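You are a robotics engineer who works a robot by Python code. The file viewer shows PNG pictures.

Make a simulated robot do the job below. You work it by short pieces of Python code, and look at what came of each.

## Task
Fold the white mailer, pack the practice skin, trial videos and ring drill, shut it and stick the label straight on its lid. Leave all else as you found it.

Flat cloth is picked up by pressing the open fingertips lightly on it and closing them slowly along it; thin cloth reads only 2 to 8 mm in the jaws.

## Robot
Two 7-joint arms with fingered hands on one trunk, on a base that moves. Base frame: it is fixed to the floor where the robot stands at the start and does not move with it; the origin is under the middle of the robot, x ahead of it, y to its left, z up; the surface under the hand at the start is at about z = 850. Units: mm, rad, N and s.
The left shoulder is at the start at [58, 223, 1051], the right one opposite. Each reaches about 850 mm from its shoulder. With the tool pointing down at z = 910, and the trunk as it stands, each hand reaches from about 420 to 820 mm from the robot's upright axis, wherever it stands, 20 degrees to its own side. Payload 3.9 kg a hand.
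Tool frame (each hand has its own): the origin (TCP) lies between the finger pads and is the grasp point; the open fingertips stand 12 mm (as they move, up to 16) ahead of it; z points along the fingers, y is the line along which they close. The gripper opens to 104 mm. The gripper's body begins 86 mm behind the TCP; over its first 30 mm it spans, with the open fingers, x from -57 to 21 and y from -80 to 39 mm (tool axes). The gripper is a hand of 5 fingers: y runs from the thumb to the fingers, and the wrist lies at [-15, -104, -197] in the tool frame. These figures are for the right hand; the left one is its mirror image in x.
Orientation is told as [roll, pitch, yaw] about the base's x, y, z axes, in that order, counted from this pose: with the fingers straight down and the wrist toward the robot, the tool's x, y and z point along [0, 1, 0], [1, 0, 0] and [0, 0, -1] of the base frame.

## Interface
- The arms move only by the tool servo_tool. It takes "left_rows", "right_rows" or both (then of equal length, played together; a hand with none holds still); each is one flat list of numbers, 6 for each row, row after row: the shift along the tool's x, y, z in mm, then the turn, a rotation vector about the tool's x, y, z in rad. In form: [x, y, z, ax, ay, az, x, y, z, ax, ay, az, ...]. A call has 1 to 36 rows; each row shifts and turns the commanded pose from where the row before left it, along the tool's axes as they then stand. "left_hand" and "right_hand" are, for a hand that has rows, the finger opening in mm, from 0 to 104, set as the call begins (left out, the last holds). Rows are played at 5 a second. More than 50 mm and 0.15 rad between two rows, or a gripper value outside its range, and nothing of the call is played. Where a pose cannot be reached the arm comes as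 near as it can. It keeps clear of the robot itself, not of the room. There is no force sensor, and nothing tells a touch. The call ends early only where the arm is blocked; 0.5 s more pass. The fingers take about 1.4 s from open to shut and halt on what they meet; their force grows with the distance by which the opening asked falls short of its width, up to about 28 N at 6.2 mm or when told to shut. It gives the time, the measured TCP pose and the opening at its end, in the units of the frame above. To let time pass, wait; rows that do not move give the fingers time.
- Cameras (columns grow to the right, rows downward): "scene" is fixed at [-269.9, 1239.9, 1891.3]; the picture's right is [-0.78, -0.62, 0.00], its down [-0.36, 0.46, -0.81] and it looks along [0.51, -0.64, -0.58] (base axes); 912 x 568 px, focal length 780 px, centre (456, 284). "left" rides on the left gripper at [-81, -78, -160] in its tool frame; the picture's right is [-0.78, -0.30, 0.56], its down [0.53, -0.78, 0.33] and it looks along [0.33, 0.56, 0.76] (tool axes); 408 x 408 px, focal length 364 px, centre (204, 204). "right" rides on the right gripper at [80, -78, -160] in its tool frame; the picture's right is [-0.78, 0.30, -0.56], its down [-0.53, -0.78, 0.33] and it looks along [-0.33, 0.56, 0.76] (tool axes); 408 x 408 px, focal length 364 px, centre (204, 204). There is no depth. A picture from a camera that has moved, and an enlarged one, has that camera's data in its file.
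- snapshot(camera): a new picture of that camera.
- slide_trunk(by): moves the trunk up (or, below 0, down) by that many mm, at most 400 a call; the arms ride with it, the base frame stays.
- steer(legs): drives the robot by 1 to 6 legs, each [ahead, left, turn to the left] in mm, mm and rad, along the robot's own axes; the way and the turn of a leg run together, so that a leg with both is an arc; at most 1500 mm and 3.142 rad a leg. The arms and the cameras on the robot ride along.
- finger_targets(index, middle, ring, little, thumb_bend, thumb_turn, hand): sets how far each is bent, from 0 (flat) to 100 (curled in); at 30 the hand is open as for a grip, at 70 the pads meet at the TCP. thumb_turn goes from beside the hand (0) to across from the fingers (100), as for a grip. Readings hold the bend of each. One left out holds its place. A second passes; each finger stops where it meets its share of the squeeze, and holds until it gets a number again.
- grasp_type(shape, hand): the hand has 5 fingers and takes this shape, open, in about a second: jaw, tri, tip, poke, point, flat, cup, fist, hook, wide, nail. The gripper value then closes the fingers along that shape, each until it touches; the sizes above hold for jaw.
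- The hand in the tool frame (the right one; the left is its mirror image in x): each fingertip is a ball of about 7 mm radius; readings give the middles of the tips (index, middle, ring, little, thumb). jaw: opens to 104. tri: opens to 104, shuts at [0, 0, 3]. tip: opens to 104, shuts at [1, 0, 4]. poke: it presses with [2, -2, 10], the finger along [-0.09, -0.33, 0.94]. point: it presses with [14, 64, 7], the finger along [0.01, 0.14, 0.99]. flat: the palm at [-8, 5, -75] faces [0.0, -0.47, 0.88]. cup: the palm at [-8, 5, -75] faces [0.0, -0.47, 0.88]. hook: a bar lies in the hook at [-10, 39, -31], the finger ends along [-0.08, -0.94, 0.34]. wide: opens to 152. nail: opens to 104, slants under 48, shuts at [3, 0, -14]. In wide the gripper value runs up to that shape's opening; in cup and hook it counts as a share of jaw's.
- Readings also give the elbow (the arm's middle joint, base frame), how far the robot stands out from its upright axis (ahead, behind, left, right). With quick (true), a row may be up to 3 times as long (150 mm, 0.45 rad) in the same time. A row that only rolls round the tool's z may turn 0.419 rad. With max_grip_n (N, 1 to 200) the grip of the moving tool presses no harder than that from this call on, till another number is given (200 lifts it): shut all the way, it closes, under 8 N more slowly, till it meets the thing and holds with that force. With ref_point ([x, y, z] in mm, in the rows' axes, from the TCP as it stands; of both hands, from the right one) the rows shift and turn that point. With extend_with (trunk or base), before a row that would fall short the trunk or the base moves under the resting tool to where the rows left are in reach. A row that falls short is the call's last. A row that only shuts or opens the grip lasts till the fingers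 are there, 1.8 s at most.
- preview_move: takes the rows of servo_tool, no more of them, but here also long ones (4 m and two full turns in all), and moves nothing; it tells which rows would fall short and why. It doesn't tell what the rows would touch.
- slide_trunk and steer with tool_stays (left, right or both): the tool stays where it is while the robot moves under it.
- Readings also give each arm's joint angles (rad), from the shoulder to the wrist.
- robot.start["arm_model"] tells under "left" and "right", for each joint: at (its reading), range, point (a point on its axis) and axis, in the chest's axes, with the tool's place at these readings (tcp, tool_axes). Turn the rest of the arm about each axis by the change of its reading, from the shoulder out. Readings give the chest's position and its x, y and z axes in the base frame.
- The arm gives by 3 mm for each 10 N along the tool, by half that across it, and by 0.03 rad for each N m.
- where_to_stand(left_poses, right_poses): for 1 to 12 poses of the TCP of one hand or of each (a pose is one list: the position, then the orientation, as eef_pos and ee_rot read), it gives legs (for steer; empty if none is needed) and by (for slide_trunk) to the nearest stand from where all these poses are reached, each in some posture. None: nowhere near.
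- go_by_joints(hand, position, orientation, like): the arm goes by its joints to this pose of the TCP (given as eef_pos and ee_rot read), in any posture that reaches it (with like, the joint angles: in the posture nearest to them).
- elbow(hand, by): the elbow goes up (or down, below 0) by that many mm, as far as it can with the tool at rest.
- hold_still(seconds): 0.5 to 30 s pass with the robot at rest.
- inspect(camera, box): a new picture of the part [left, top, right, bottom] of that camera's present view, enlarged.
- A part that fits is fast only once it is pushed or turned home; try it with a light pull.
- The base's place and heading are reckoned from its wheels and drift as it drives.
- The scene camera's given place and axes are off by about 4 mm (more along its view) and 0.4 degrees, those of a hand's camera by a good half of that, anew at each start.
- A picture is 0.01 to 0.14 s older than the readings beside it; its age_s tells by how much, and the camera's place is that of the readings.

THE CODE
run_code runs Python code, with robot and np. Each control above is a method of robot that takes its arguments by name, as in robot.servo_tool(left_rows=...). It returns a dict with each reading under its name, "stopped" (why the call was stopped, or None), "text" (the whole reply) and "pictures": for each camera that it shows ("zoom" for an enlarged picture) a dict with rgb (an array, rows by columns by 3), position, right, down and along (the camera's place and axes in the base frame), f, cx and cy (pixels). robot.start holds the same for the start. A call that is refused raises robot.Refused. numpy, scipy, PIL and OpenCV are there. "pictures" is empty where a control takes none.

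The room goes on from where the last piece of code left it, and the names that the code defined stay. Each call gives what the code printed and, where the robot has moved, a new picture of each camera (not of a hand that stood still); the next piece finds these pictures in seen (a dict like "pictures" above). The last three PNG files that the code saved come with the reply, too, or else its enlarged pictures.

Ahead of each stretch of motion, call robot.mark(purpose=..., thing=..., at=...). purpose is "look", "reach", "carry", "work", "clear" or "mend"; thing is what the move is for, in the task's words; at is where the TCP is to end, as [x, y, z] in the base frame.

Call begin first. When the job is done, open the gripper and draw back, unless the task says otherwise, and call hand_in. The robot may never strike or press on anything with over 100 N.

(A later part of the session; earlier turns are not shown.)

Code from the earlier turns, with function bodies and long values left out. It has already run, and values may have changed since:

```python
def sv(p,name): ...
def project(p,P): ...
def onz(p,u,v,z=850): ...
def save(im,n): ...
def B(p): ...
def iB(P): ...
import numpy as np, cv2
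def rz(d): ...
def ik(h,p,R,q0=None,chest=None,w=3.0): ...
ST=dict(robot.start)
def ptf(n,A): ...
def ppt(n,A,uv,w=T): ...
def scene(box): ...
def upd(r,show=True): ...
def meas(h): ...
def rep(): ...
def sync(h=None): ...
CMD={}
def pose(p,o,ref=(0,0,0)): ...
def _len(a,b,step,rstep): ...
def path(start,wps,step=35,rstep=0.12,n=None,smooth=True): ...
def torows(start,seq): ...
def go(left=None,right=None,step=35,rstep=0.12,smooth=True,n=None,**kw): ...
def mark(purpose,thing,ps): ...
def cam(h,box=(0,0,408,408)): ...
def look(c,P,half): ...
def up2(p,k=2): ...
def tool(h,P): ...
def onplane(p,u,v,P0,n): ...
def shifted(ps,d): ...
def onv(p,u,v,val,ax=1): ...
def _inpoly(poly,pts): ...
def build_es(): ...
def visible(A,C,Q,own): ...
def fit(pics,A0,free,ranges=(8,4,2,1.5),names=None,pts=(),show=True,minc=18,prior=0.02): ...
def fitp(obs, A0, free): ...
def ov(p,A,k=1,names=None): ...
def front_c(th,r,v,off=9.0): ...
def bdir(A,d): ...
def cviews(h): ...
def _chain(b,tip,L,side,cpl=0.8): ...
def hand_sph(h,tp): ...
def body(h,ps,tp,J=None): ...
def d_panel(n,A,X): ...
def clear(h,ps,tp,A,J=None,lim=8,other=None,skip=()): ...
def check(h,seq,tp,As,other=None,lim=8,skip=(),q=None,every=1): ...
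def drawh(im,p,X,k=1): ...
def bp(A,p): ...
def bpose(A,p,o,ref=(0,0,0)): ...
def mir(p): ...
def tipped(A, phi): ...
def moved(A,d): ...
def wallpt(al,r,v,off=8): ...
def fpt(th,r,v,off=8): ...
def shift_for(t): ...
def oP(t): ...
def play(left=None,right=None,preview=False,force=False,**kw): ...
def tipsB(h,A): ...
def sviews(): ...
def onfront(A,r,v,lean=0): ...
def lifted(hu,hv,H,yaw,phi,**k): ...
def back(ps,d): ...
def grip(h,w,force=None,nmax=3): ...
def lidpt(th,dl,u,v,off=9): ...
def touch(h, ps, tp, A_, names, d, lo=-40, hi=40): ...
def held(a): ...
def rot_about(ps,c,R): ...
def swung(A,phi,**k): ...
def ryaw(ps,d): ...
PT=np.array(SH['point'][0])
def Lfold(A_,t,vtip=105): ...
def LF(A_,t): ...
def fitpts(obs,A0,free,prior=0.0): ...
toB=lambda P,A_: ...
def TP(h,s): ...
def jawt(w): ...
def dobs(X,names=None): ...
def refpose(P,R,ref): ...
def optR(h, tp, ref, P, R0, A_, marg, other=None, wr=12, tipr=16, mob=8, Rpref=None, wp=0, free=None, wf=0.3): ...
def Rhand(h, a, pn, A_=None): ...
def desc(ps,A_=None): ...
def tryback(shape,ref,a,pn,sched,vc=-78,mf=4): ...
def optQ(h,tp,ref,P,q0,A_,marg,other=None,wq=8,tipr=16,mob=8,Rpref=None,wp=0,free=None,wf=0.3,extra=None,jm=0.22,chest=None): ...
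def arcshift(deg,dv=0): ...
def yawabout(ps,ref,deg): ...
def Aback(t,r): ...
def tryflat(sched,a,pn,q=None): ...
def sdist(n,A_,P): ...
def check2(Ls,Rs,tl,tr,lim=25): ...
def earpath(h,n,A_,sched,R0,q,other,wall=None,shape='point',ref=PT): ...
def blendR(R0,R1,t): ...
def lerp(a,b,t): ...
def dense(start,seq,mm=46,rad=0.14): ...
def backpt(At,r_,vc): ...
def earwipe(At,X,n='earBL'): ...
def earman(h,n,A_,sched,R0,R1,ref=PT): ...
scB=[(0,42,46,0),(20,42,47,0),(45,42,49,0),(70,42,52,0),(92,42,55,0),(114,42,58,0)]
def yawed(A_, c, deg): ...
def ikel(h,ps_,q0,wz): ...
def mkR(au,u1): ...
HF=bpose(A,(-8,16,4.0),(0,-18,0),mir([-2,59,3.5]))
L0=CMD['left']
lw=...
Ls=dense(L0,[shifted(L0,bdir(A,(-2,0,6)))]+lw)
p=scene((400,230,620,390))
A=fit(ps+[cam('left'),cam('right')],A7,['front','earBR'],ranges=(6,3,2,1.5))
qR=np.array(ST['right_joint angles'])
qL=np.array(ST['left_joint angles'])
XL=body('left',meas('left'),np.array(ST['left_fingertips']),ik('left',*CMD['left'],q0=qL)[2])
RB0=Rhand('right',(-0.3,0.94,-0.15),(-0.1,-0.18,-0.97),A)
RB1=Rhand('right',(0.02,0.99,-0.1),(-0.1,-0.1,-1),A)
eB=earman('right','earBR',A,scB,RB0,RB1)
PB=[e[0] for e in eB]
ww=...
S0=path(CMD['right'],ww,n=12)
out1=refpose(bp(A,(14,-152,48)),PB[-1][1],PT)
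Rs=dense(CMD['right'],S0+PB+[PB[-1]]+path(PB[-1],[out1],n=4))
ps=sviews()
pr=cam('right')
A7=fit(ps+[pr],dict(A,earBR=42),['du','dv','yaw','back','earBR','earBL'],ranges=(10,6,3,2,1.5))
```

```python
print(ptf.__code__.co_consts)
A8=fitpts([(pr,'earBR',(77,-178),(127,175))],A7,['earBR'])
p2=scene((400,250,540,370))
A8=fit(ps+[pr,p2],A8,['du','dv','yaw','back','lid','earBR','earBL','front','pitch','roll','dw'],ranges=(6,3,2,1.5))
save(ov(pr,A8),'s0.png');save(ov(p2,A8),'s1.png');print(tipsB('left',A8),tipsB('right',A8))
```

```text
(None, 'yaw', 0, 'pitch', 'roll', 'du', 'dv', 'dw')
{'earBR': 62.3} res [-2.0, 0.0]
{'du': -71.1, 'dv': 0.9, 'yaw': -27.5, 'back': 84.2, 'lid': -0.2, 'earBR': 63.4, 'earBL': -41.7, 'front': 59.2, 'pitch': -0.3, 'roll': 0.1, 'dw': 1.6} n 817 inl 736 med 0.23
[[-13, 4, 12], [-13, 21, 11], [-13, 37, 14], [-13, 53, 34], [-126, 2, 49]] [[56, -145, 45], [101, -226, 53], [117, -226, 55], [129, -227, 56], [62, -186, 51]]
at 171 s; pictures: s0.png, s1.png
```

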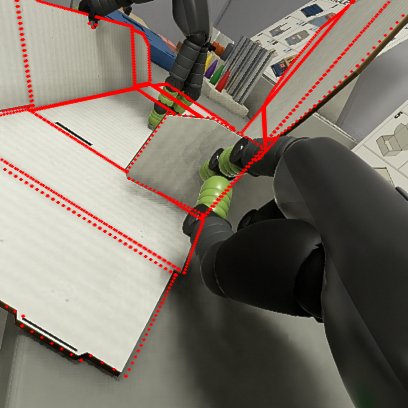

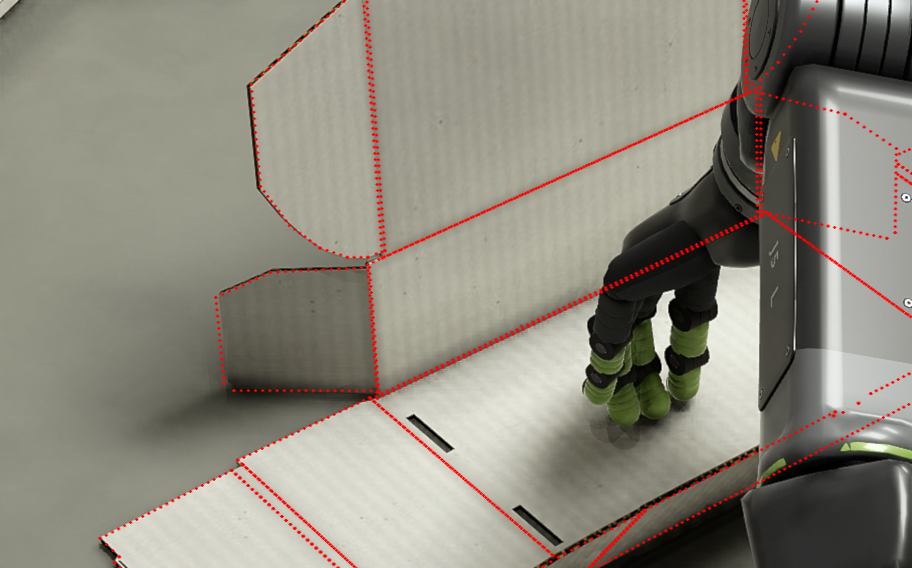

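```python
A=dict(A8,pitch=0,roll=0,dw=1.0)
qR=np.array(ST['right_joint angles'])
Ra_=Rhand('right',(-0.2,0.97,0.0),(0.62,0.15,-0.76),A);Rb_=Rhand('right',(-0.12,0.98,-0.1),(0.2,-0.08,-0.97),A)
scF=[(0,46,50,0),(12,46,49,3),(28,45,48,5),(48,43,49,6),(70,41,52,6),(92,40,55,4),(114,39,59,2)]
eF=earman('right','earFR',A,scF,Ra_,Rb_);PF=[e[0] for e in eF]
w0=refpose(bp(A,(20,-175,58)),blendR(CMD['right'][1],Ra_,0.25),PT)
ov1=refpose(bp(A,(-85,-186,76)),blendR(CMD['right'][1],Ra_,0.8),PT);preF=refpose(bp(A,(-128,-174,50)),Ra_,PT)
S2=path(CMD['right'],[w0,ov1,preF],n=9)+[shifted(PF[0],bdir(A,(-8,0,0)))]
check('right',S2,TP('right','point'),[A]*10,lim=8,q=qR,other=XL)
check('right',PF,TP('right','point'),[e[1] for e in eF],lim=8,q=np.array([0.1,0.9,-0.6,2.2,1.4,-0.5,-1.2]),other=XL)
out2=refpose(bp(A,(-28,-156,66)),Rb_,PT);S2b=path(PF[-1],[out2],n=4)
play(right=dense(CMD['right'],S2+PF+S2b),preview=True)
```

```text
0  [ 0.4  0.9 -0.6  1.7  2.1 -0.9 -1.3] elb [-411. -541.  150.] 
1  [ 0.2  0.8 -0.3  1.8  1.9 -1.  -1.3] elb [-446. -523.  116.] 
2  [ 0.1  0.7 -0.2  1.9  1.8 -1.  -1.3] elb [-474. -508.   97.] 
3  [-0.   0.7 -0.1  2.   1.8 -1.  -1.3] elb [-499. -498.   87.] 
4  [-0.1  0.7 -0.1  2.1  1.7 -1.  -1.4] elb [-523. -489.   81.] 
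5  [-0.2  0.6 -0.   2.2  1.7 -1.  -1.5] elb [-548. -480.   77.] 
6  [-0.3  0.6  0.   2.3  1.6 -0.9 -1.6] elb [-574. -469.   75.] 
7  [-0.4  0.5 -0.   2.3  1.6 -0.9 -1.7] elb [-600. -456.   75.] 
8  [-0.5  0.5 -0.1  2.3  1.6 -0.8 -1.9] elb [-622. -446.   78.] 
9  [-0.4  0.5 -0.1  2.2  1.6 -0.8 -1.9] elb [-600. -445.   68.] idx-earFR:7
0  [-0.3  0.7 -0.3  2.2  1.7 -0.6 -2. ] elb [-570. -496.   94.] idx-earFR:-0
1  [-0.3  0.7 -0.2  2.2  1.7 -0.6 -1.8] elb [-562. -496.   93.] idx-earFR:0
2  [-0.2  0.7 -0.2  2.2  1.6 -0.7 -1.6] elb [-548. -497.   91.] idx-earFR:0
3  [-0.2  0.7 -0.3  2.2  1.6 -0.7 -1.5] elb [-529. -497.   87.] idx-earFR:0
4  [-0.1  0.7 -0.3  2.1  1.5 -0.7 -1.3] elb [-506. -491.   81.] idx-earFR:0
5  [ 0.   0.7 -0.3  2.1  1.4 -0.8 -1.1] elb [-484. -482.   75.] idx-earFR:0
6  [ 0.1  0.6 -0.4  2.1  1.3 -0.8 -0.9] elb [-464. -468.   67.] ring-earBR:6 idx-earFR:0
PREVIEW: every row is in reach
at 171 s; pictures: scene
```

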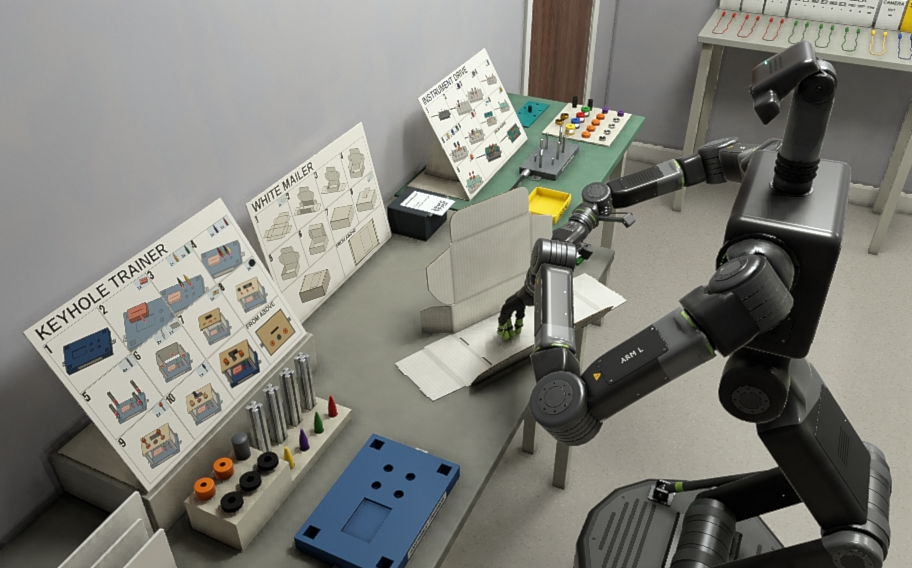

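```python
mark('work','white mailer: fold the front right ear in',PF[-1])
r=play(right=dense(CMD['right'],S2+PF[:4]))
ps=sviews();pr=cam('right');pl=cam('left');A7=fit(ps+[pr,pl],dict(A,earFR=46,front=64),['du','dv','yaw','back','earBR','earBL','front','earFR'],ranges=(14,10,6,3,2,1.5));print(tipsB('left',A7),tipsB('right',A7))
save(ov(pr,A7),'s0.png');save(ov(pl,A7),'s1.png')
```

```text
NOTE ["right joints allow a turn about the tool's z of: [2.269, -4.189]"]
t 174.8
left [-128.5   37.6   32. ] jaw 95.4  err [-1.1 -3.   6.4] [-0.  -0.9 -0.1] q [ 0.87  0.59 -1.    2.05  0.83 -1.66  0.72] elb [-287.  329.  160.]
right [-180.9 -157.1   23.8] point 96.1  err [ 1.8  2.2 -1.6] [ 0.1 -0.2  0.2] q [ 0.36  1.14 -1.01  2.18  2.31 -0.16 -1.96] elb [-438. -577.  200.]
{'du': -71.3, 'dv': 0.4, 'yaw': -27.9, 'back': 84.4, 'earBR': 51.3, 'earBL': -42.3, 'front': 63.7, 'earFR': 38.6} n 546 inl 430 med 0.28
[[-14, 4, 12], [-13, 21, 11], [-13, 37, 14], [-12, 53, 33], [-125, 2, 49]] [[-61, -148, 51], [-24, -231, 65], [-11, -233, 75], [-1, -236, 82], [-57, -189, 51]]
at 177 s; pictures: scene, right, left, s0.png, s1.png
```

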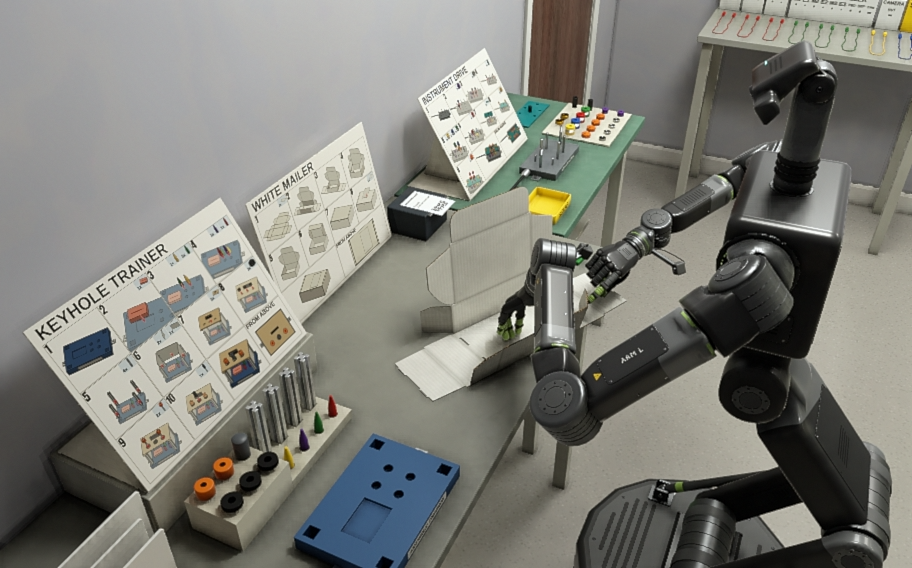

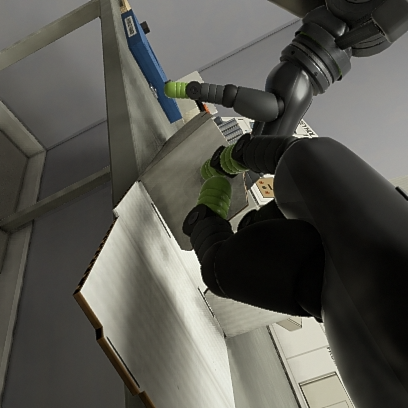

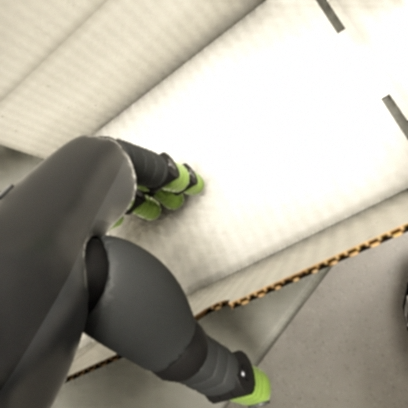

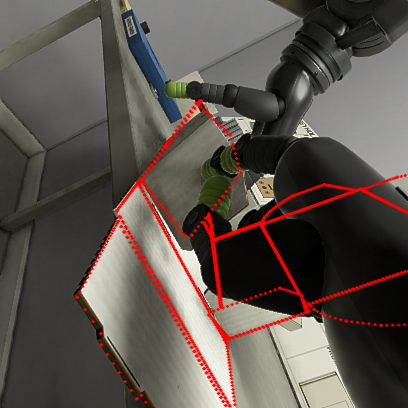

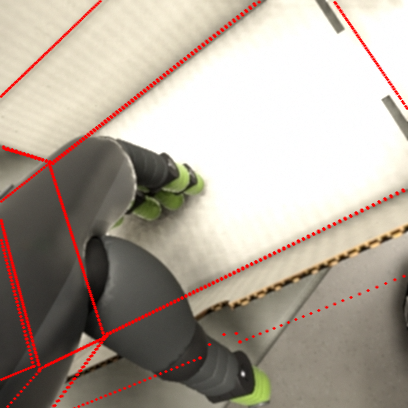

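```python
r=play(right=dense(CMD['right'],PF[4:]+[PF[-1]]+S2b))
ps=sviews();pr=cam('right');pl=cam('left')
A7=fit(ps+[pr,pl],dict(A,earFR=63,front=61),['du','dv','yaw','back','earBR','earBL','front','earFR'],ranges=(14,10,6,3,2,1.5));print(tipsB('left',A7),tipsB('right',A7))
save(ov(pr,A7),'s0.png');save(ov(pl,A7),'s1.png');p=scene((520,240,660,350));save(ov(p,A7),'s2.png')
```

```text
NOTE ["right joints allow a turn about the tool's z of: [1.396, -4.363]"]
t 181.3
left [-128.3   37.7   32.1] jaw 95.6  err [-1.  -2.9  6.5] [-0.  -0.9 -0.1] q [ 0.87  0.59 -1.    2.05  0.83 -1.66  0.72] elb [-287.  329.  160.]
right [-165.8 -177.9   33.4] point 96.1  err [ 0.3  1.2 -0.6] [ 0.3 -0.1  0.2] q [ 0.62  1.21 -1.19  2.13  2.35 -0.22 -1.62] elb [-418. -585.  234.]
{'du': -70.8, 'dv': 0.1, 'yaw': -27.7, 'back': 84.5, 'earBR': 28.7, 'earBL': -42.3, 'front': 64.4, 'earFR': 59.0} n 720 inl 570 med 0.36
[[-14, 4, 12], [-14, 21, 11], [-14, 37, 14], [-12, 53, 33], [-125, 3, 49]] [[-29, -154, 66], [6, -239, 77], [21, -241, 84], [32, -243, 89], [-27, -196, 68]]
at 185 s; pictures: scene, right, s0.png, s1.png, s2.png
```

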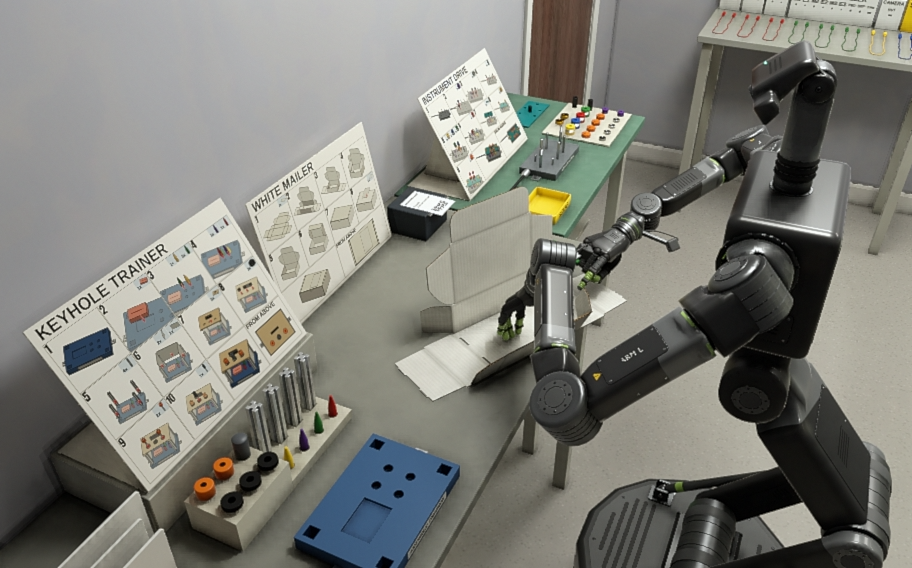

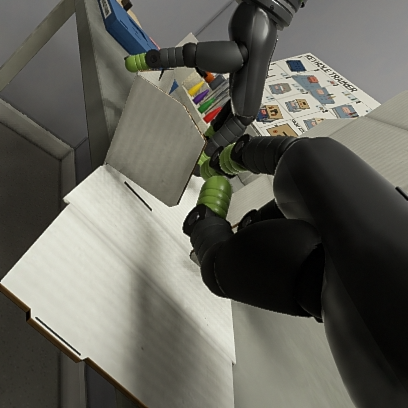

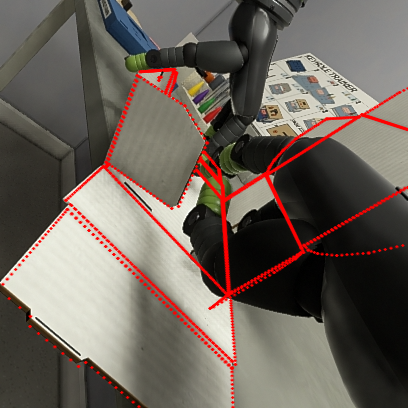

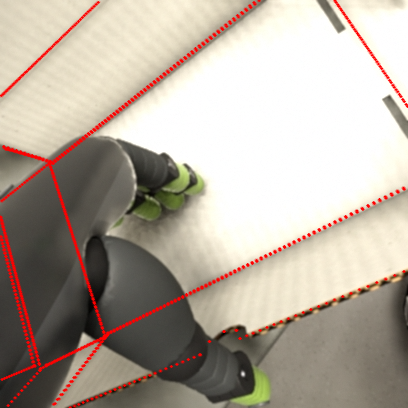

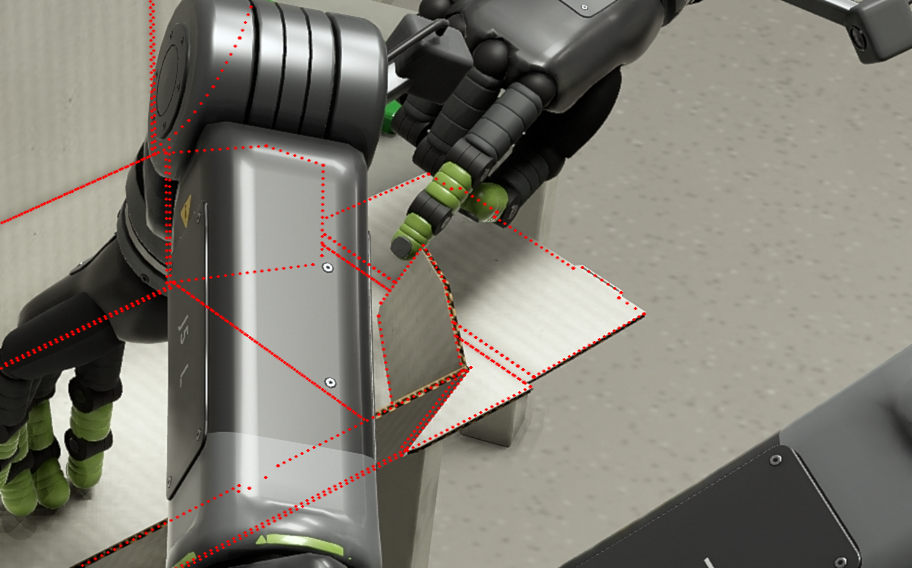

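```python
A=dict(A7,earBR=63);qR=np.array(ST['right_joint angles'])
def Aside(A_,sd,S,al,**kw): return dict(A_,**{'side'+sd:S,'ridge'+sd:al/2,'inner'+sd:al/2},**kw)
def FT(h,w): return TP(h,jawt(w))[1]
def spose(h,A_,sd,S,al,rho,u_,tau,w,off=7.5):
    sg=1 if sd=='L' else -1;At=Aside(A_,sd,S,al)
    P=ppt('inner'+sd,At,(u_,sg*(193+rho)),-off)
    return pose(P,(A_['yaw']-90*sg,tau,0),FT(h,w)),At
sched=[(0,0,54,-30,82,104),(10,8,52,-30,82,104),(22,16,50,-28,80,104),(36,21,50,-24,76,104),(50,26,50,-18,72,89),(62,31,50,-12,70,74),(72,37,50,-8,68,59),(80,42,50,-4,64,50)]
SP=[spose('right',A,'R',*s) for s in sched]
q=np.array([0.2,0.5,-0.2,1.2,2.0,-1.0,-2.0])
for (ps_,At),s in zip(SP,sched):
    print(s[:2],'TCP',np.round(toB(iB(ps_[0]),A)),'thumb',np.round(toB(iB(ps_[0]+ps_[1]@jawt(s[5])[4]),A)),end=' ')
    q=check('right',[ps_],jawt(s[5]),[dict(At,earBR=90,earFR=90)],lim=8,q=q,other=XL)
play(right=[SP[0][0]],preview=True)
```

```text
(0, 0) TCP [ -41. -259.  -63.] thumb [ -41. -265. -123.] 0  [-0.2  0.1  0.2  1.3  2.3 -1.6 -2.1] elb [-561. -338.   20.] idx-innerR:-5 mid-innerR:-7 ring-innerR:-5 lit-innerR:2
(10, 8) TCP [ -41. -256.  -33.] thumb [ -41. -262.  -93.] 0  [-0.3  0.1  0.2  1.4  2.3 -1.6 -2. ] elb [-574. -330.   22.] idx-innerR:0 mid-innerR:-4 ring-innerR:-1 lit-innerR:6
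(22, 16) TCP [ -39. -246.   -1.] thumb [ -39. -254.  -60.] 0  [-0.3  0.1  0.2  1.6  2.3 -1.5 -1.9] elb [-585. -326.   24.] idx-innerR:1 mid-innerR:0 ring-innerR:0
(36, 21) TCP [ -35. -230.   30.] thumb [ -35. -242.  -29.] 0  [-0.3  0.1  0.2  1.8  2.2 -1.3 -1.8] elb [-589. -330.   26.] idx-innerR:1 mid-innerR:0 ring-innerR:2
(50, 26) TCP [ -29. -204.   61.] thumb [ -29. -218.   10.] 0  [-0.3  0.1  0.2  1.9  2.1 -1.2 -1.6] elb [-581. -337.   25.] idx-innerR:1 mid-innerR:0 ring-innerR:3
(62, 31) TCP [ -23. -175.   81.] thumb [ -23. -188.   38.] 0  [-0.2  0.2  0.1  2.   2.  -1.1 -1.5] elb [-564. -344.   22.] idx-innerR:1 mid-innerR:0 ring-innerR:4
(72, 37) TCP [ -19. -148.   93.] thumb [ -19. -158.   57.] 0  [-0.2  0.2 -0.   2.   1.9 -1.  -1.5] elb [-544. -351.   20.] idx-innerR:0 mid-innerR:0 ring-innerR:4
(80, 42) TCP [ -15. -126.   98.] thumb [ -15. -137.   66.] 0  [-0.1  0.2 -0.1  2.   1.8 -0.9 -1.3] elb [-522. -366.   21.] thumb-sideR:1 thumb-ridgeR:1 idx-innerR:0 mid-innerR:0 ring-innerR:4 thumb-innerR:6
PREVIEW: every row is in reach
at 188 s; pictures: scene
```

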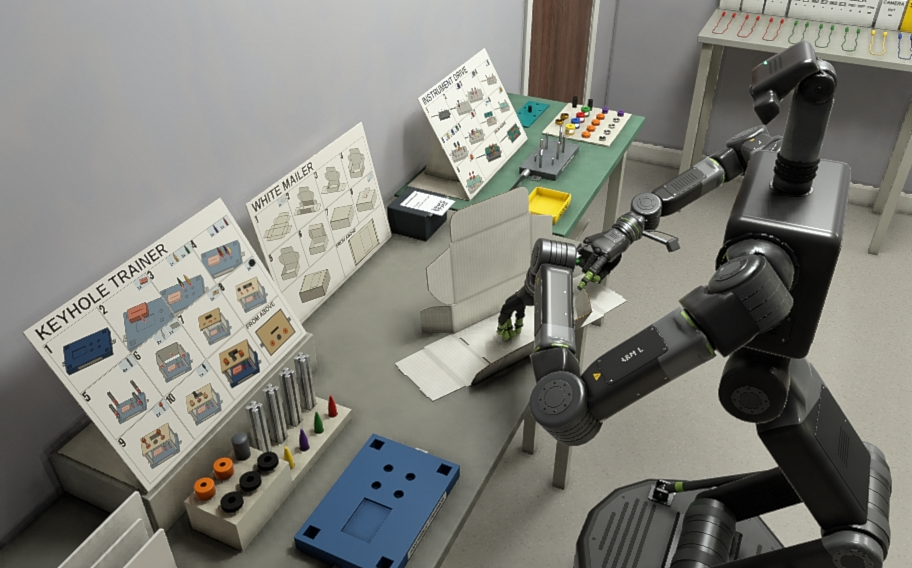

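```python
p=scene((480,240,660,510));sv(p,'s0.png')
full=scene((0,0,912,568))
for nm,xy in [('leg A foot',(562,484)),('leg B foot',(529,450)),('leg C foot',(598,324))]:
    print(nm,np.round(iB(onz(full,*xy,0))))
for P in [(-170,-380,0),(-170,-380,-850),(-150,-130,-30),(-150,-130,-850)]:
    print(P,np.round(project(full,B(P))))
```

```text
leg A foot [-114. -361. -850.]
leg B foot [  27. -446. -850.]
leg C foot [   22. -1165.  -850.]
(-170, -380, 0) [[614. 253.]]
(-170, -380, -850) [[581. 486.]]
(-150, -130, -30) [[571. 318.]]
(-150, -130, -850) [[547. 547.]]
at 190 s; pictures: s0.png
```

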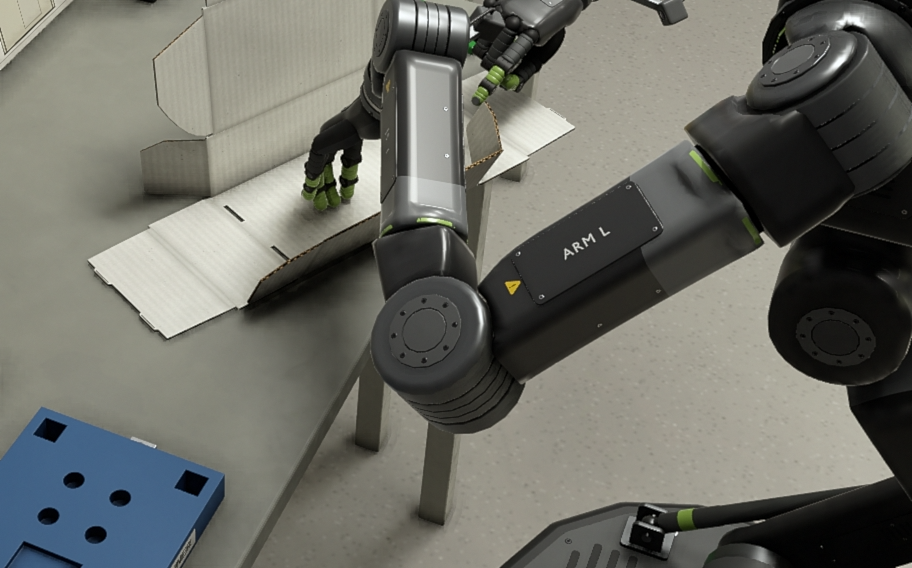

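```python
PS=[s[0] for s in SP]
Wc=bpose(A,(-42,-325,0),(90,56,0))
S0=dense(CMD['right'],path(CMD['right'],[shifted(CMD['right'],bdir(A,(-4,-40,4))),Wc],n=6))
check('right',S0,TP('right','point'),[A]*len(S0),lim=10,q=qR,other=XL)
pre=shifted(PS[0],bdir(A,(0,-42,-14)));und=shifted(PS[0],(0,0,-12))
S1=dense(Wc,path(Wc,[shifted(pre,bdir(A,(0,-8,14))),shifted(und,bdir(A,(0,-22,-2))),und],n=7))
check('right',[Wc]+S1,jawt(104),[A]*(len(S1)+1),lim=10,q=np.array([0.1,0.8,-0.3,1.8,2.2,-1,-1.9]),other=XL)
play(right=S0+S1+PS,preview=True)
```

```text
0  [ 0.1  1.2 -0.6  2.2  2.1 -0.4 -1.4] elb [-473. -586.  204.] 
1  [-0.3  1.  -0.1  2.2  2.  -0.7 -1.4] elb [-535. -555.  151.] 
2  [-0.4  0.7  0.1  2.1  1.9 -1.  -1.4] elb [-585. -491.   95.] 
3  [-0.4  0.4  0.3  2.1  1.9 -1.2 -1.5] elb [-610. -436.   67.] 
4  [-0.5  0.3  0.4  2.   2.  -1.3 -1.6] elb [-625. -404.   58.] 
5  [-0.5  0.3  0.4  1.9  2.1 -1.4 -1.6] elb [-637. -384.   56.] 
0  [-0.5  0.3  0.4  1.9  2.1 -1.3 -1.7] elb [-641. -404.   66.] 
1  [-0.5  0.3  0.4  1.8  2.1 -1.4 -1.7] elb [-630. -378.   51.] 
2  [-0.4  0.2  0.4  1.7  2.2 -1.5 -1.8] elb [-620. -369.   44.] 
3  [-0.4  0.2  0.3  1.6  2.3 -1.6 -1.9] elb [-607. -363.   38.] 
4  [-0.3  0.2  0.3  1.4  2.3 -1.6 -2. ] elb [-591. -359.   31.] 
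5  [-0.3  0.2  0.3  1.3  2.4 -1.7 -2.1] elb [-571. -355.   26.] 
6  [-0.2  0.2  0.2  1.2  2.3 -1.7 -2.1] elb [-559. -347.   21.] 
7  [-0.2  0.1  0.2  1.2  2.3 -1.6 -2.1] elb [-553. -334.   18.] idx-innerR:7 mid-innerR:2 ring-innerR:7
PREVIEW: every row is in reach
at 193 s; pictures: scene
```

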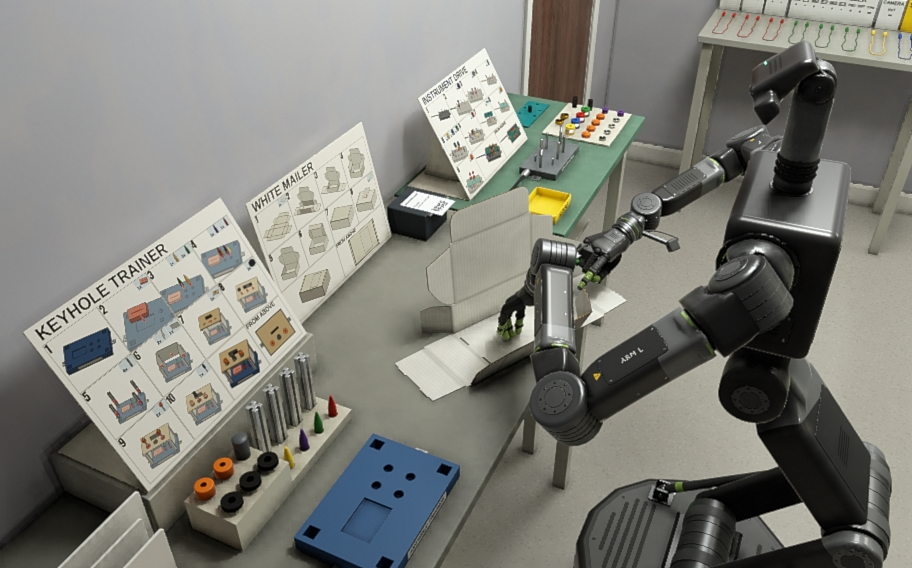

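```python
mark('reach','white mailer: get under the right side panel',und)
r=play(right=S0)
upd(robot.grasp_type(shape='jaw',hand='right'))
ps=sviews();pr=cam('right');pl=cam('left')
A7=fit(ps+[pr,pl],A,['du','dv','yaw','back','earBR','earBL','front','earFR','sideR'],ranges=(10,6,3,2,1.5));print(tipsB('left',A7),tipsB('right',A7))
save(ov(pr,A7),'s0.png');p=scene((520,240,660,350));save(ov(p,A7),'s2.png')
```

```text
NOTE ["right joints allow a turn about the tool's z of: [1.92, -2.269]"]
t 195.8
left [-128.8   37.4   32.2] jaw 96.0  err [-1.5 -3.2  6.6] [-0.  -0.9 -0.1] q [ 0.87  0.59 -1.    2.05  0.83 -1.66  0.72] elb [-287.  329.  160.]
right [-255.2 -267.5    1. ] point 96.1  err [3.7 0.7 1. ] [ 0.3 -0.   0.5] q [-0.6   0.94 -0.08  1.91  2.83 -0.88 -2.24] elb [-593. -553.  170.]
t 196.9
left [-128.7   37.4   32.4] jaw 96.0  err [-1.4 -3.2  6.8] [-0.1 -1.  -0.1] q [ 0.87  0.59 -1.    2.05  0.83 -1.66  0.72] elb [-287.  329.  160.]
right [-255.3 -267.5    1. ] jaw 95.5  err [3.6 0.8 1. ] [ 0.3 -0.   0.5] q [-0.6   0.94 -0.08  1.91  2.83 -0.88 -2.24] elb [-593. -553.  170.]
{'du': -71.4, 'dv': 0.4, 'yaw': -28.0, 'back': 84.4, 'earBR': 62.4, 'earBL': -41.8, 'front': 65.0, 'earFR': 59.3, 'sideR': 1.2} n 710 inl 555 med 0.32
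[[-14, 4, 12], [-13, 21, 11], [-13, 37, 15], [-12, 53, 33], [-125, 2, 49]] [[-43, -288, 47], [-28, -290, 43], [-10, -294, 40], [9, -308, 50], [-38, -351, -47]]
at 201 s; pictures: scene, right, s0.png, s2.png
```

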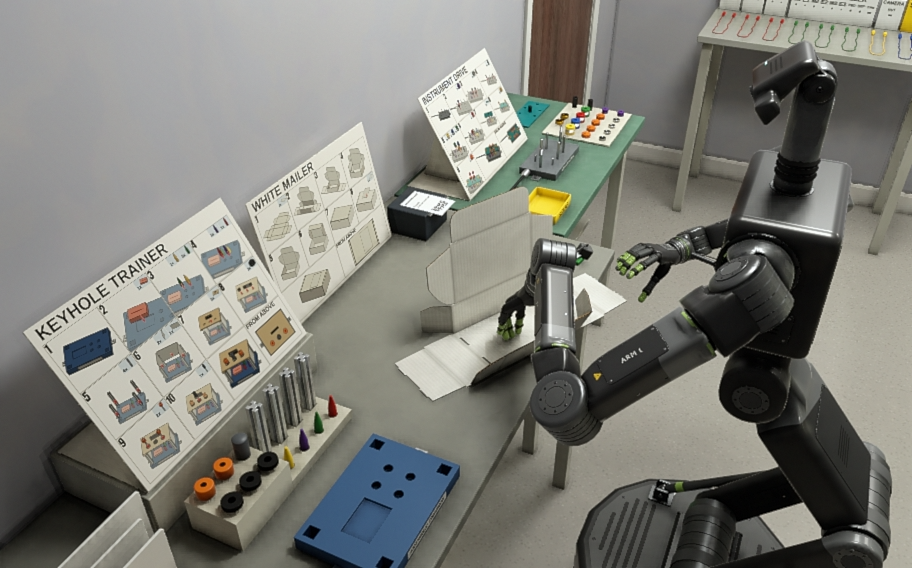

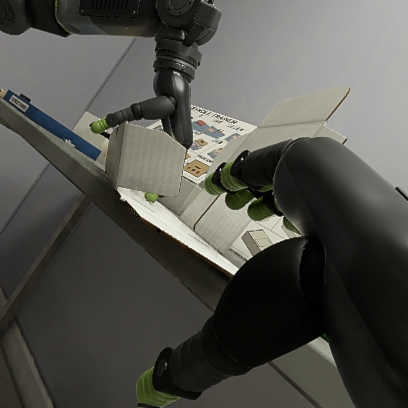

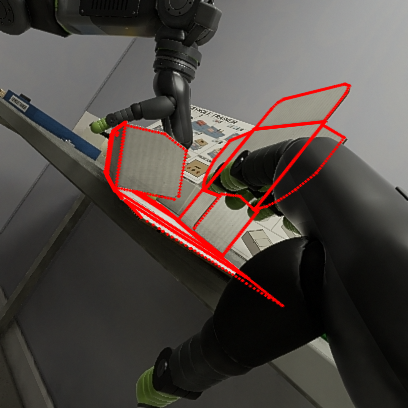

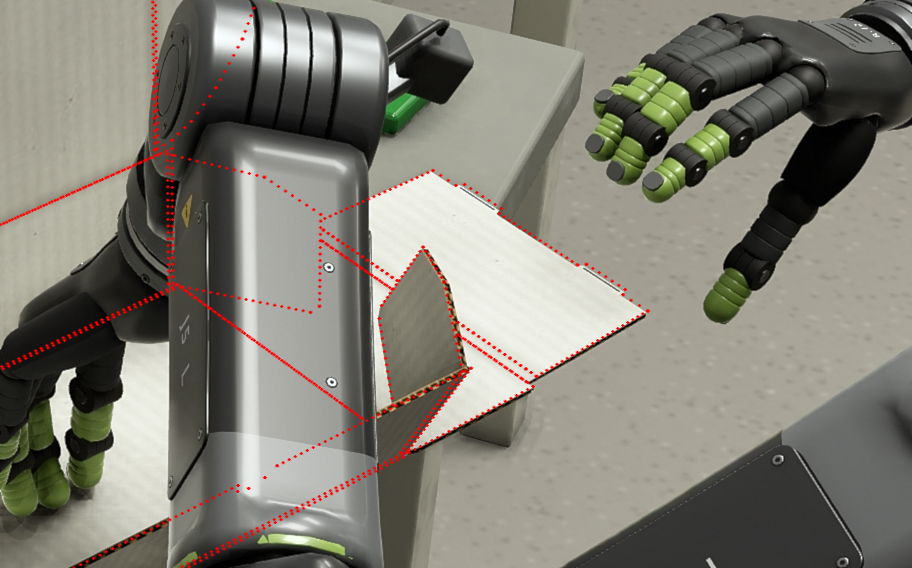

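```python
A=dict(A7,sideR=0)
Rs=dense(CMD['right'],S1+path(und,PS[:4],n=6))
mark('work','white mailer: fold the right side wall up',PS[-1])
r=play(right=Rs,rh=104)
ps=sviews();pr=cam('right');pl=cam('left');p=scene((520,220,660,340))
A7=fit(ps+[pr,pl,p],Aside(A,'R',34,22),['du','dv','yaw','back','earBL','front','earFR','sideR','ridgeR','innerR'],ranges=(14,10,6,3,2,1.5));print(tipsB('left',A7),tipsB('right',A7))
save(ov(pr,A7),'s0.png');sv(p,'s1.png');save(ov(p,A7),'s2.png')
```

```text
NOTE ["right joints allow a turn about the tool's z of: [2.094, -1.92]"]
t 204.9
left [-127.9   37.1   32.6] jaw 96.0  err [-0.6 -3.5  7. ] [-0.2 -1.1 -0.2] q [ 0.87  0.59 -1.    2.05  0.83 -1.66  0.72] elb [-287.  329.  160.]
right [-204.2 -187.    30.5] jaw 104.5  err [4.3 0.1 0.5] [0.5 0.  0.4] q [-0.32  0.36 -0.    1.76  2.45 -1.15 -1.97] elb [-586. -403.   44.]
{'du': -70.3, 'dv': -0.9, 'yaw': -27.8, 'back': 82.9, 'earBL': -42.3, 'front': 62.2, 'earFR': 61.2, 'sideR': 38.1, 'ridgeR': 17.8, 'innerR': -1.5} n 601 inl 551 med 0.25
[[-14, 5, 13], [-14, 21, 11], [-14, 37, 15], [-13, 54, 33], [-125, 3, 49]] [[-37, -211, 87], [-20, -209, 86], [-4, -213, 88], [11, -229, 87], [-32, -240, -28]]
at 207 s; pictures: scene, right, s0.png, s1.png, s2.png
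```

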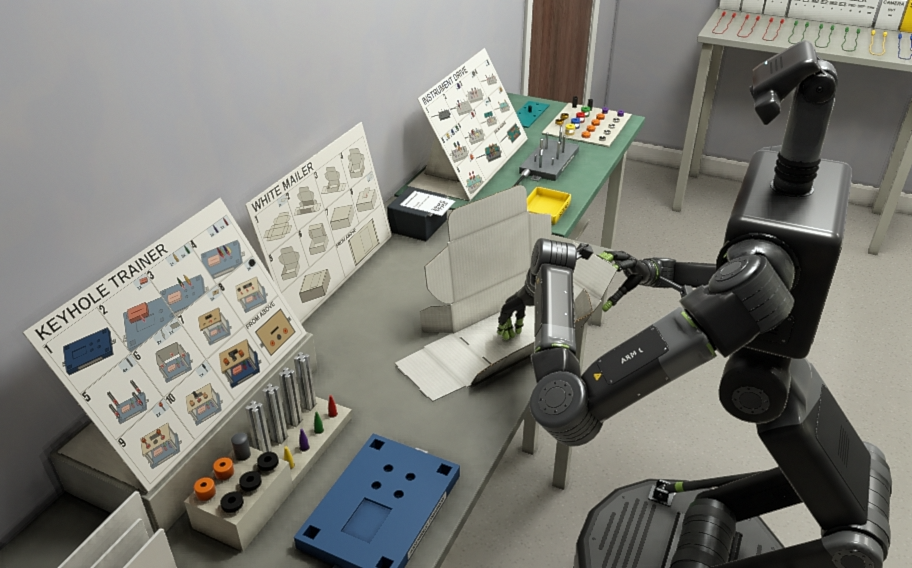

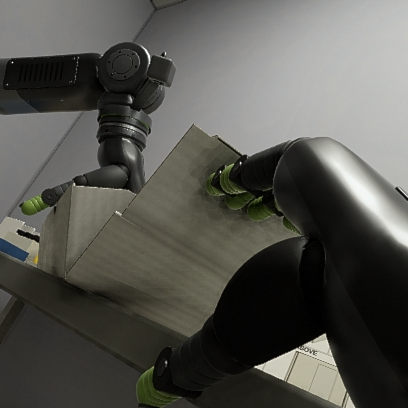

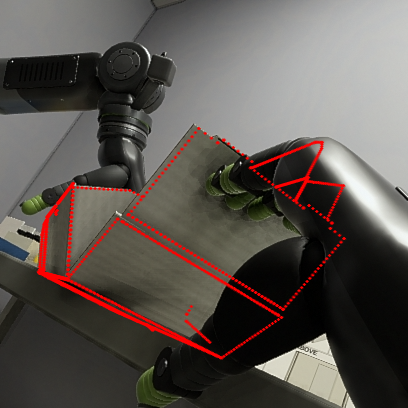

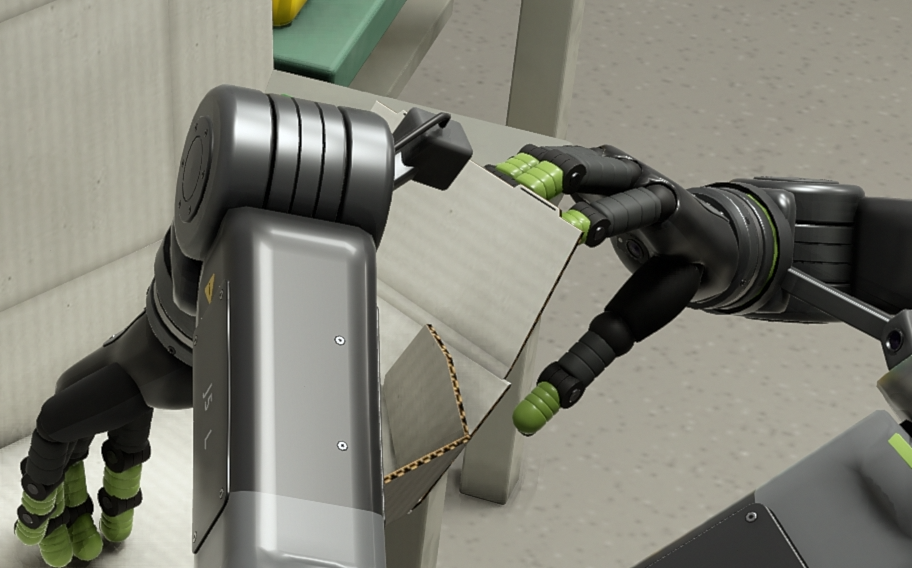

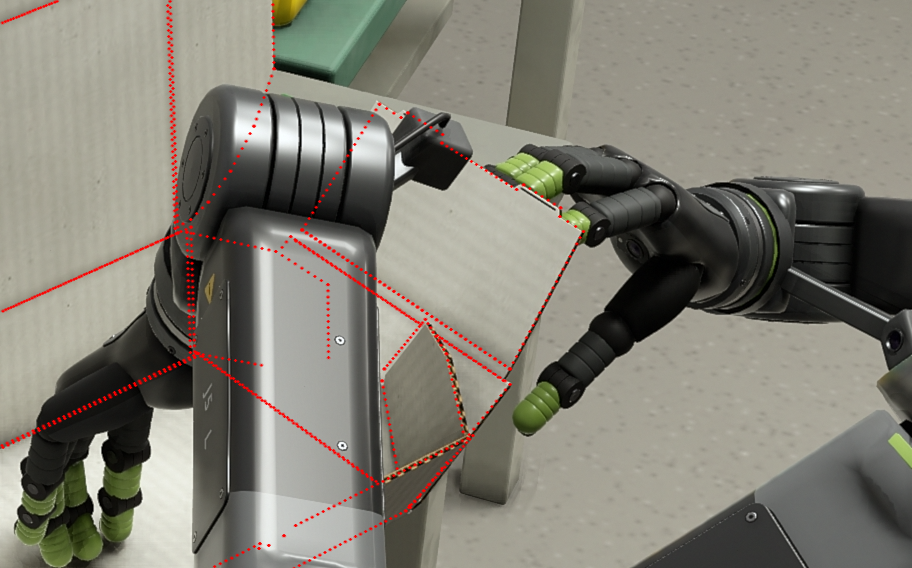

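```python
A=dict(A7)
Rs=path(CMD['right'],PS[4:],n=6)
r=play(right=Rs,rh=50)
ps=sviews();pr=cam('right');pl=cam('left');p=scene((520,220,660,340))
A7=fit(ps+[pr,pl,p],Aside(A,'R',80,40,earFR=82,earBR=86),['du','dv','yaw','back','earBL','front','earFR','sideR','ridgeR','innerR'],ranges=(14,10,6,3,2,1.5));print(tipsB('left',A7),tipsB('right',A7))
save(ov(pr,A7),'s0.png');sv(p,'s1.png');save(ov(pl,A7),'s2.png')
```

```text
NOTE ["right joints allow a turn about the tool's z of: [1.571, -4.887]"]
t 211.3
left [-128.3   37.3   32.3] jaw 95.9  err [-1.  -3.3  6.7] [-0.1 -0.9 -0.1] q [ 0.87  0.59 -1.    2.05  0.83 -1.66  0.72] elb [-287.  329.  160.]
right [-141.3 -105.1   97.4] jaw 48.2  err [ 1.4 -0.3 -0.4] [ 0.4 -0.   0.3] q [-0.04  0.52 -0.32  2.03  2.12 -0.59 -1.53] elb [-496. -445.   52.]
{'du': -71.8, 'dv': 0.7, 'yaw': -28.1, 'back': 83.9, 'earBL': -42.3, 'front': 60.2, 'earFR': 92.3, 'sideR': 88.9, 'ridgeR': 39.9, 'innerR': -17.2} n 649 inl 539 med 0.28
[[-13, 4, 12], [-13, 21, 11], [-13, 37, 14], [-11, 53, 33], [-124, 2, 49]] [[-18, -109, 125], [0, -108, 125], [16, -112, 127], [30, -122, 133], [-12, -138, 68]]
at 214 s; pictures: scene, right, s0.png, s1.png, s2.png
```

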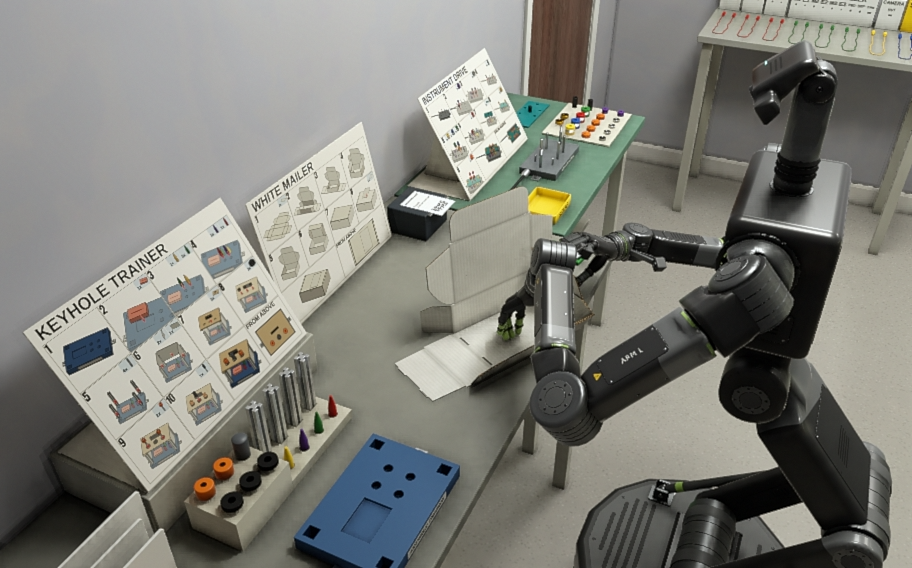

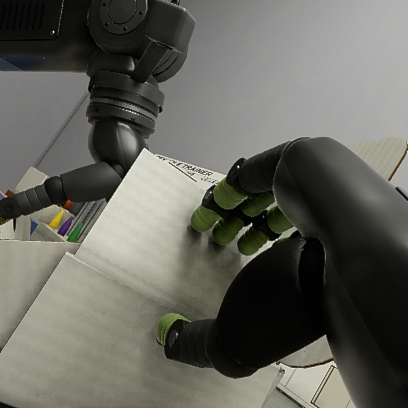

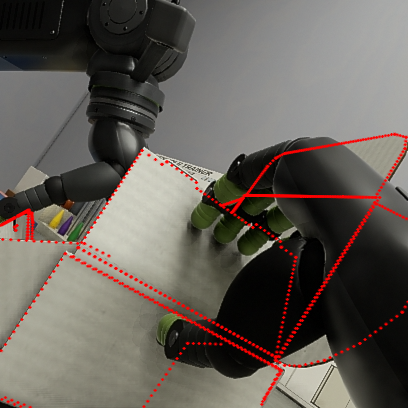

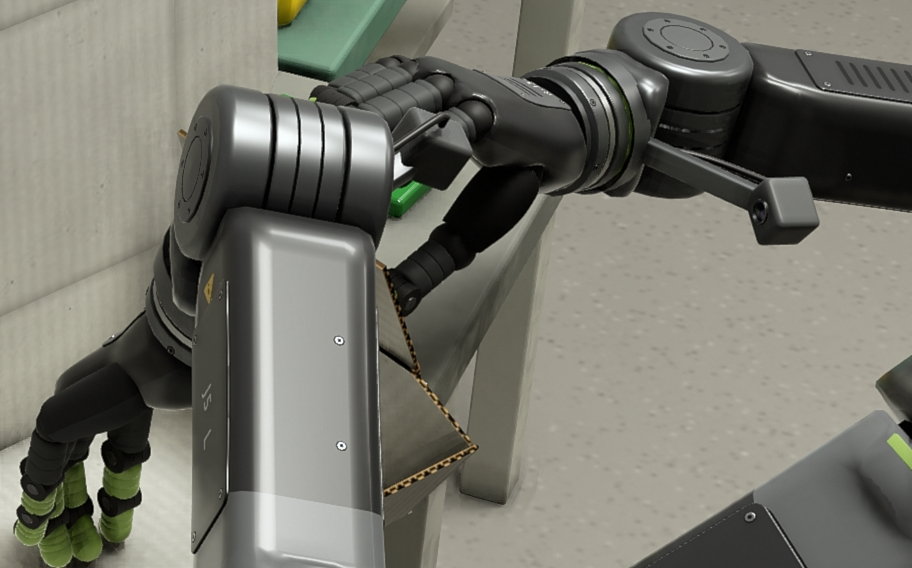

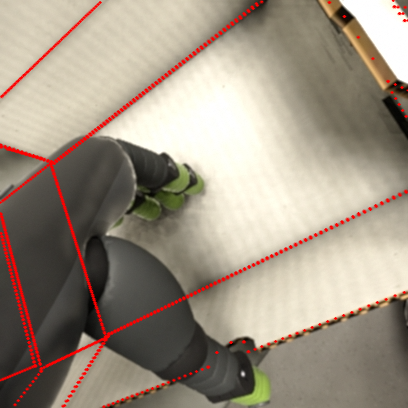

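```python
A=Aside(A7,'R',89,23,earFR=90,earBR=90)
print(ST['left_bend'])
mark('work','white mailer: hold the front wall upright',CMD['left'])
upd(robot.finger_targets(thumb_bend=63,hand='left'),False);print(ST['left_bend'])
if ST['left_bend'][4]<60: upd(robot.finger_targets(thumb_bend=63,hand='left'),False)
print(ST['left_bend'],tipsB('left',A),tipsB('right',A))
ps=sviews();pr=cam('right');pl=cam('left');p=scene((520,220,660,340))
A7=fit(ps+[pr,pl,p],dict(A,front=85),['du','dv','yaw','back','front','sideR','ridgeR','innerR'],ranges=(10,6,3,2,1.5))
save(ov(pr,A7),'s0.png');save(ov(pl,A7),'s2.png')
```

```text
[31.0, 30.0, 30.0, 32.0, 35.0, 97.0]
[31.0, 28.0, 30.0, 32.0, 74.0, 98.0]
[31.0, 28.0, 30.0, 32.0, 74.0, 98.0] [[-14, 5, 12], [-10, 22, 10], [-13, 38, 14], [-12, 54, 33], [-70, -1, 34]] [[-19, -108, 125], [-1, -108, 125], [15, -111, 127], [29, -121, 133], [-13, -137, 67]]
{'du': -61.8, 'dv': -3.1, 'yaw': -28.2, 'back': 82.9, 'front': 65.1, 'sideR': 88.3, 'ridgeR': 46.8, 'innerR': -25.3} n 496 inl 431 med 0.26
at 216 s; pictures: scene, left, s0.png, s2.png
```

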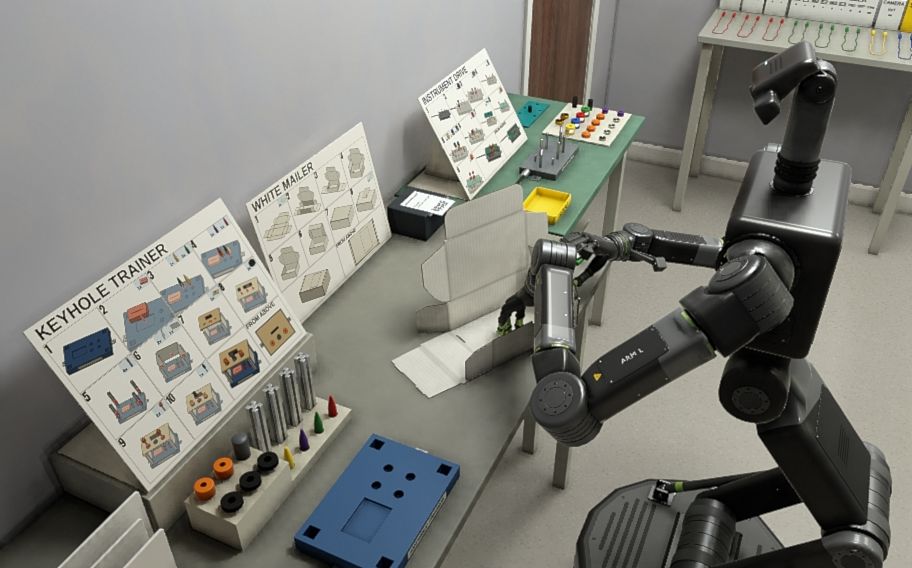

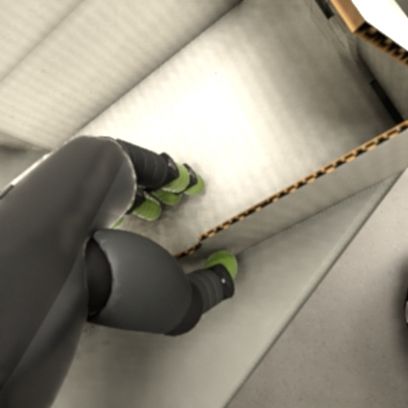

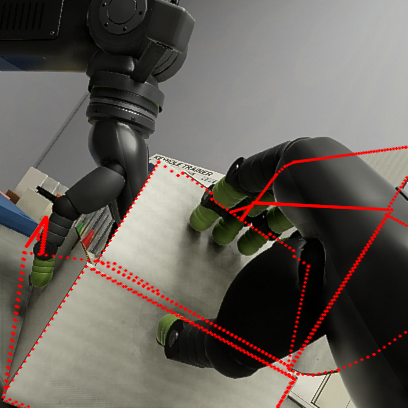

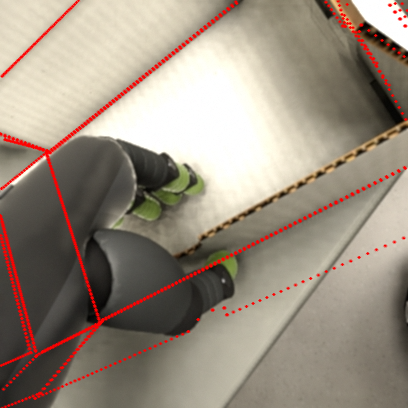

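```python
p2=scene((400,250,540,370))
A8=fit(ps+[pr,pl,p,p2],Aside(A7,'R',88,22,front=92),['du','dv','yaw','back','front','sideR','ridgeR','earBL','lid'],ranges=(6,3,2,1.5))
save(ov(pr,A8),'s0.png');save(ov(p2,A8),'s1.png');save(ov(pl,A8),'s2.png');print(tipsB('left',A8),tipsB('right',A8))
```

```text
{'du': -61.6, 'dv': -3.2, 'yaw': -28.1, 'back': 83.6, 'front': 90.7, 'sideR': 91.3, 'ridgeR': 8.4, 'earBL': 303.4, 'lid': -1.2} n 669 inl 613 med 0.26
[[-24, 3, 12], [-20, 20, 10], [-24, 36, 14], [-23, 53, 33], [-80, -2, 34]] [[-30, -110, 125], [-12, -109, 125], [4, -112, 127], [19, -123, 133], [-23, -139, 67]]
at 216 s; pictures: s0.png, s1.png, s2.png
```

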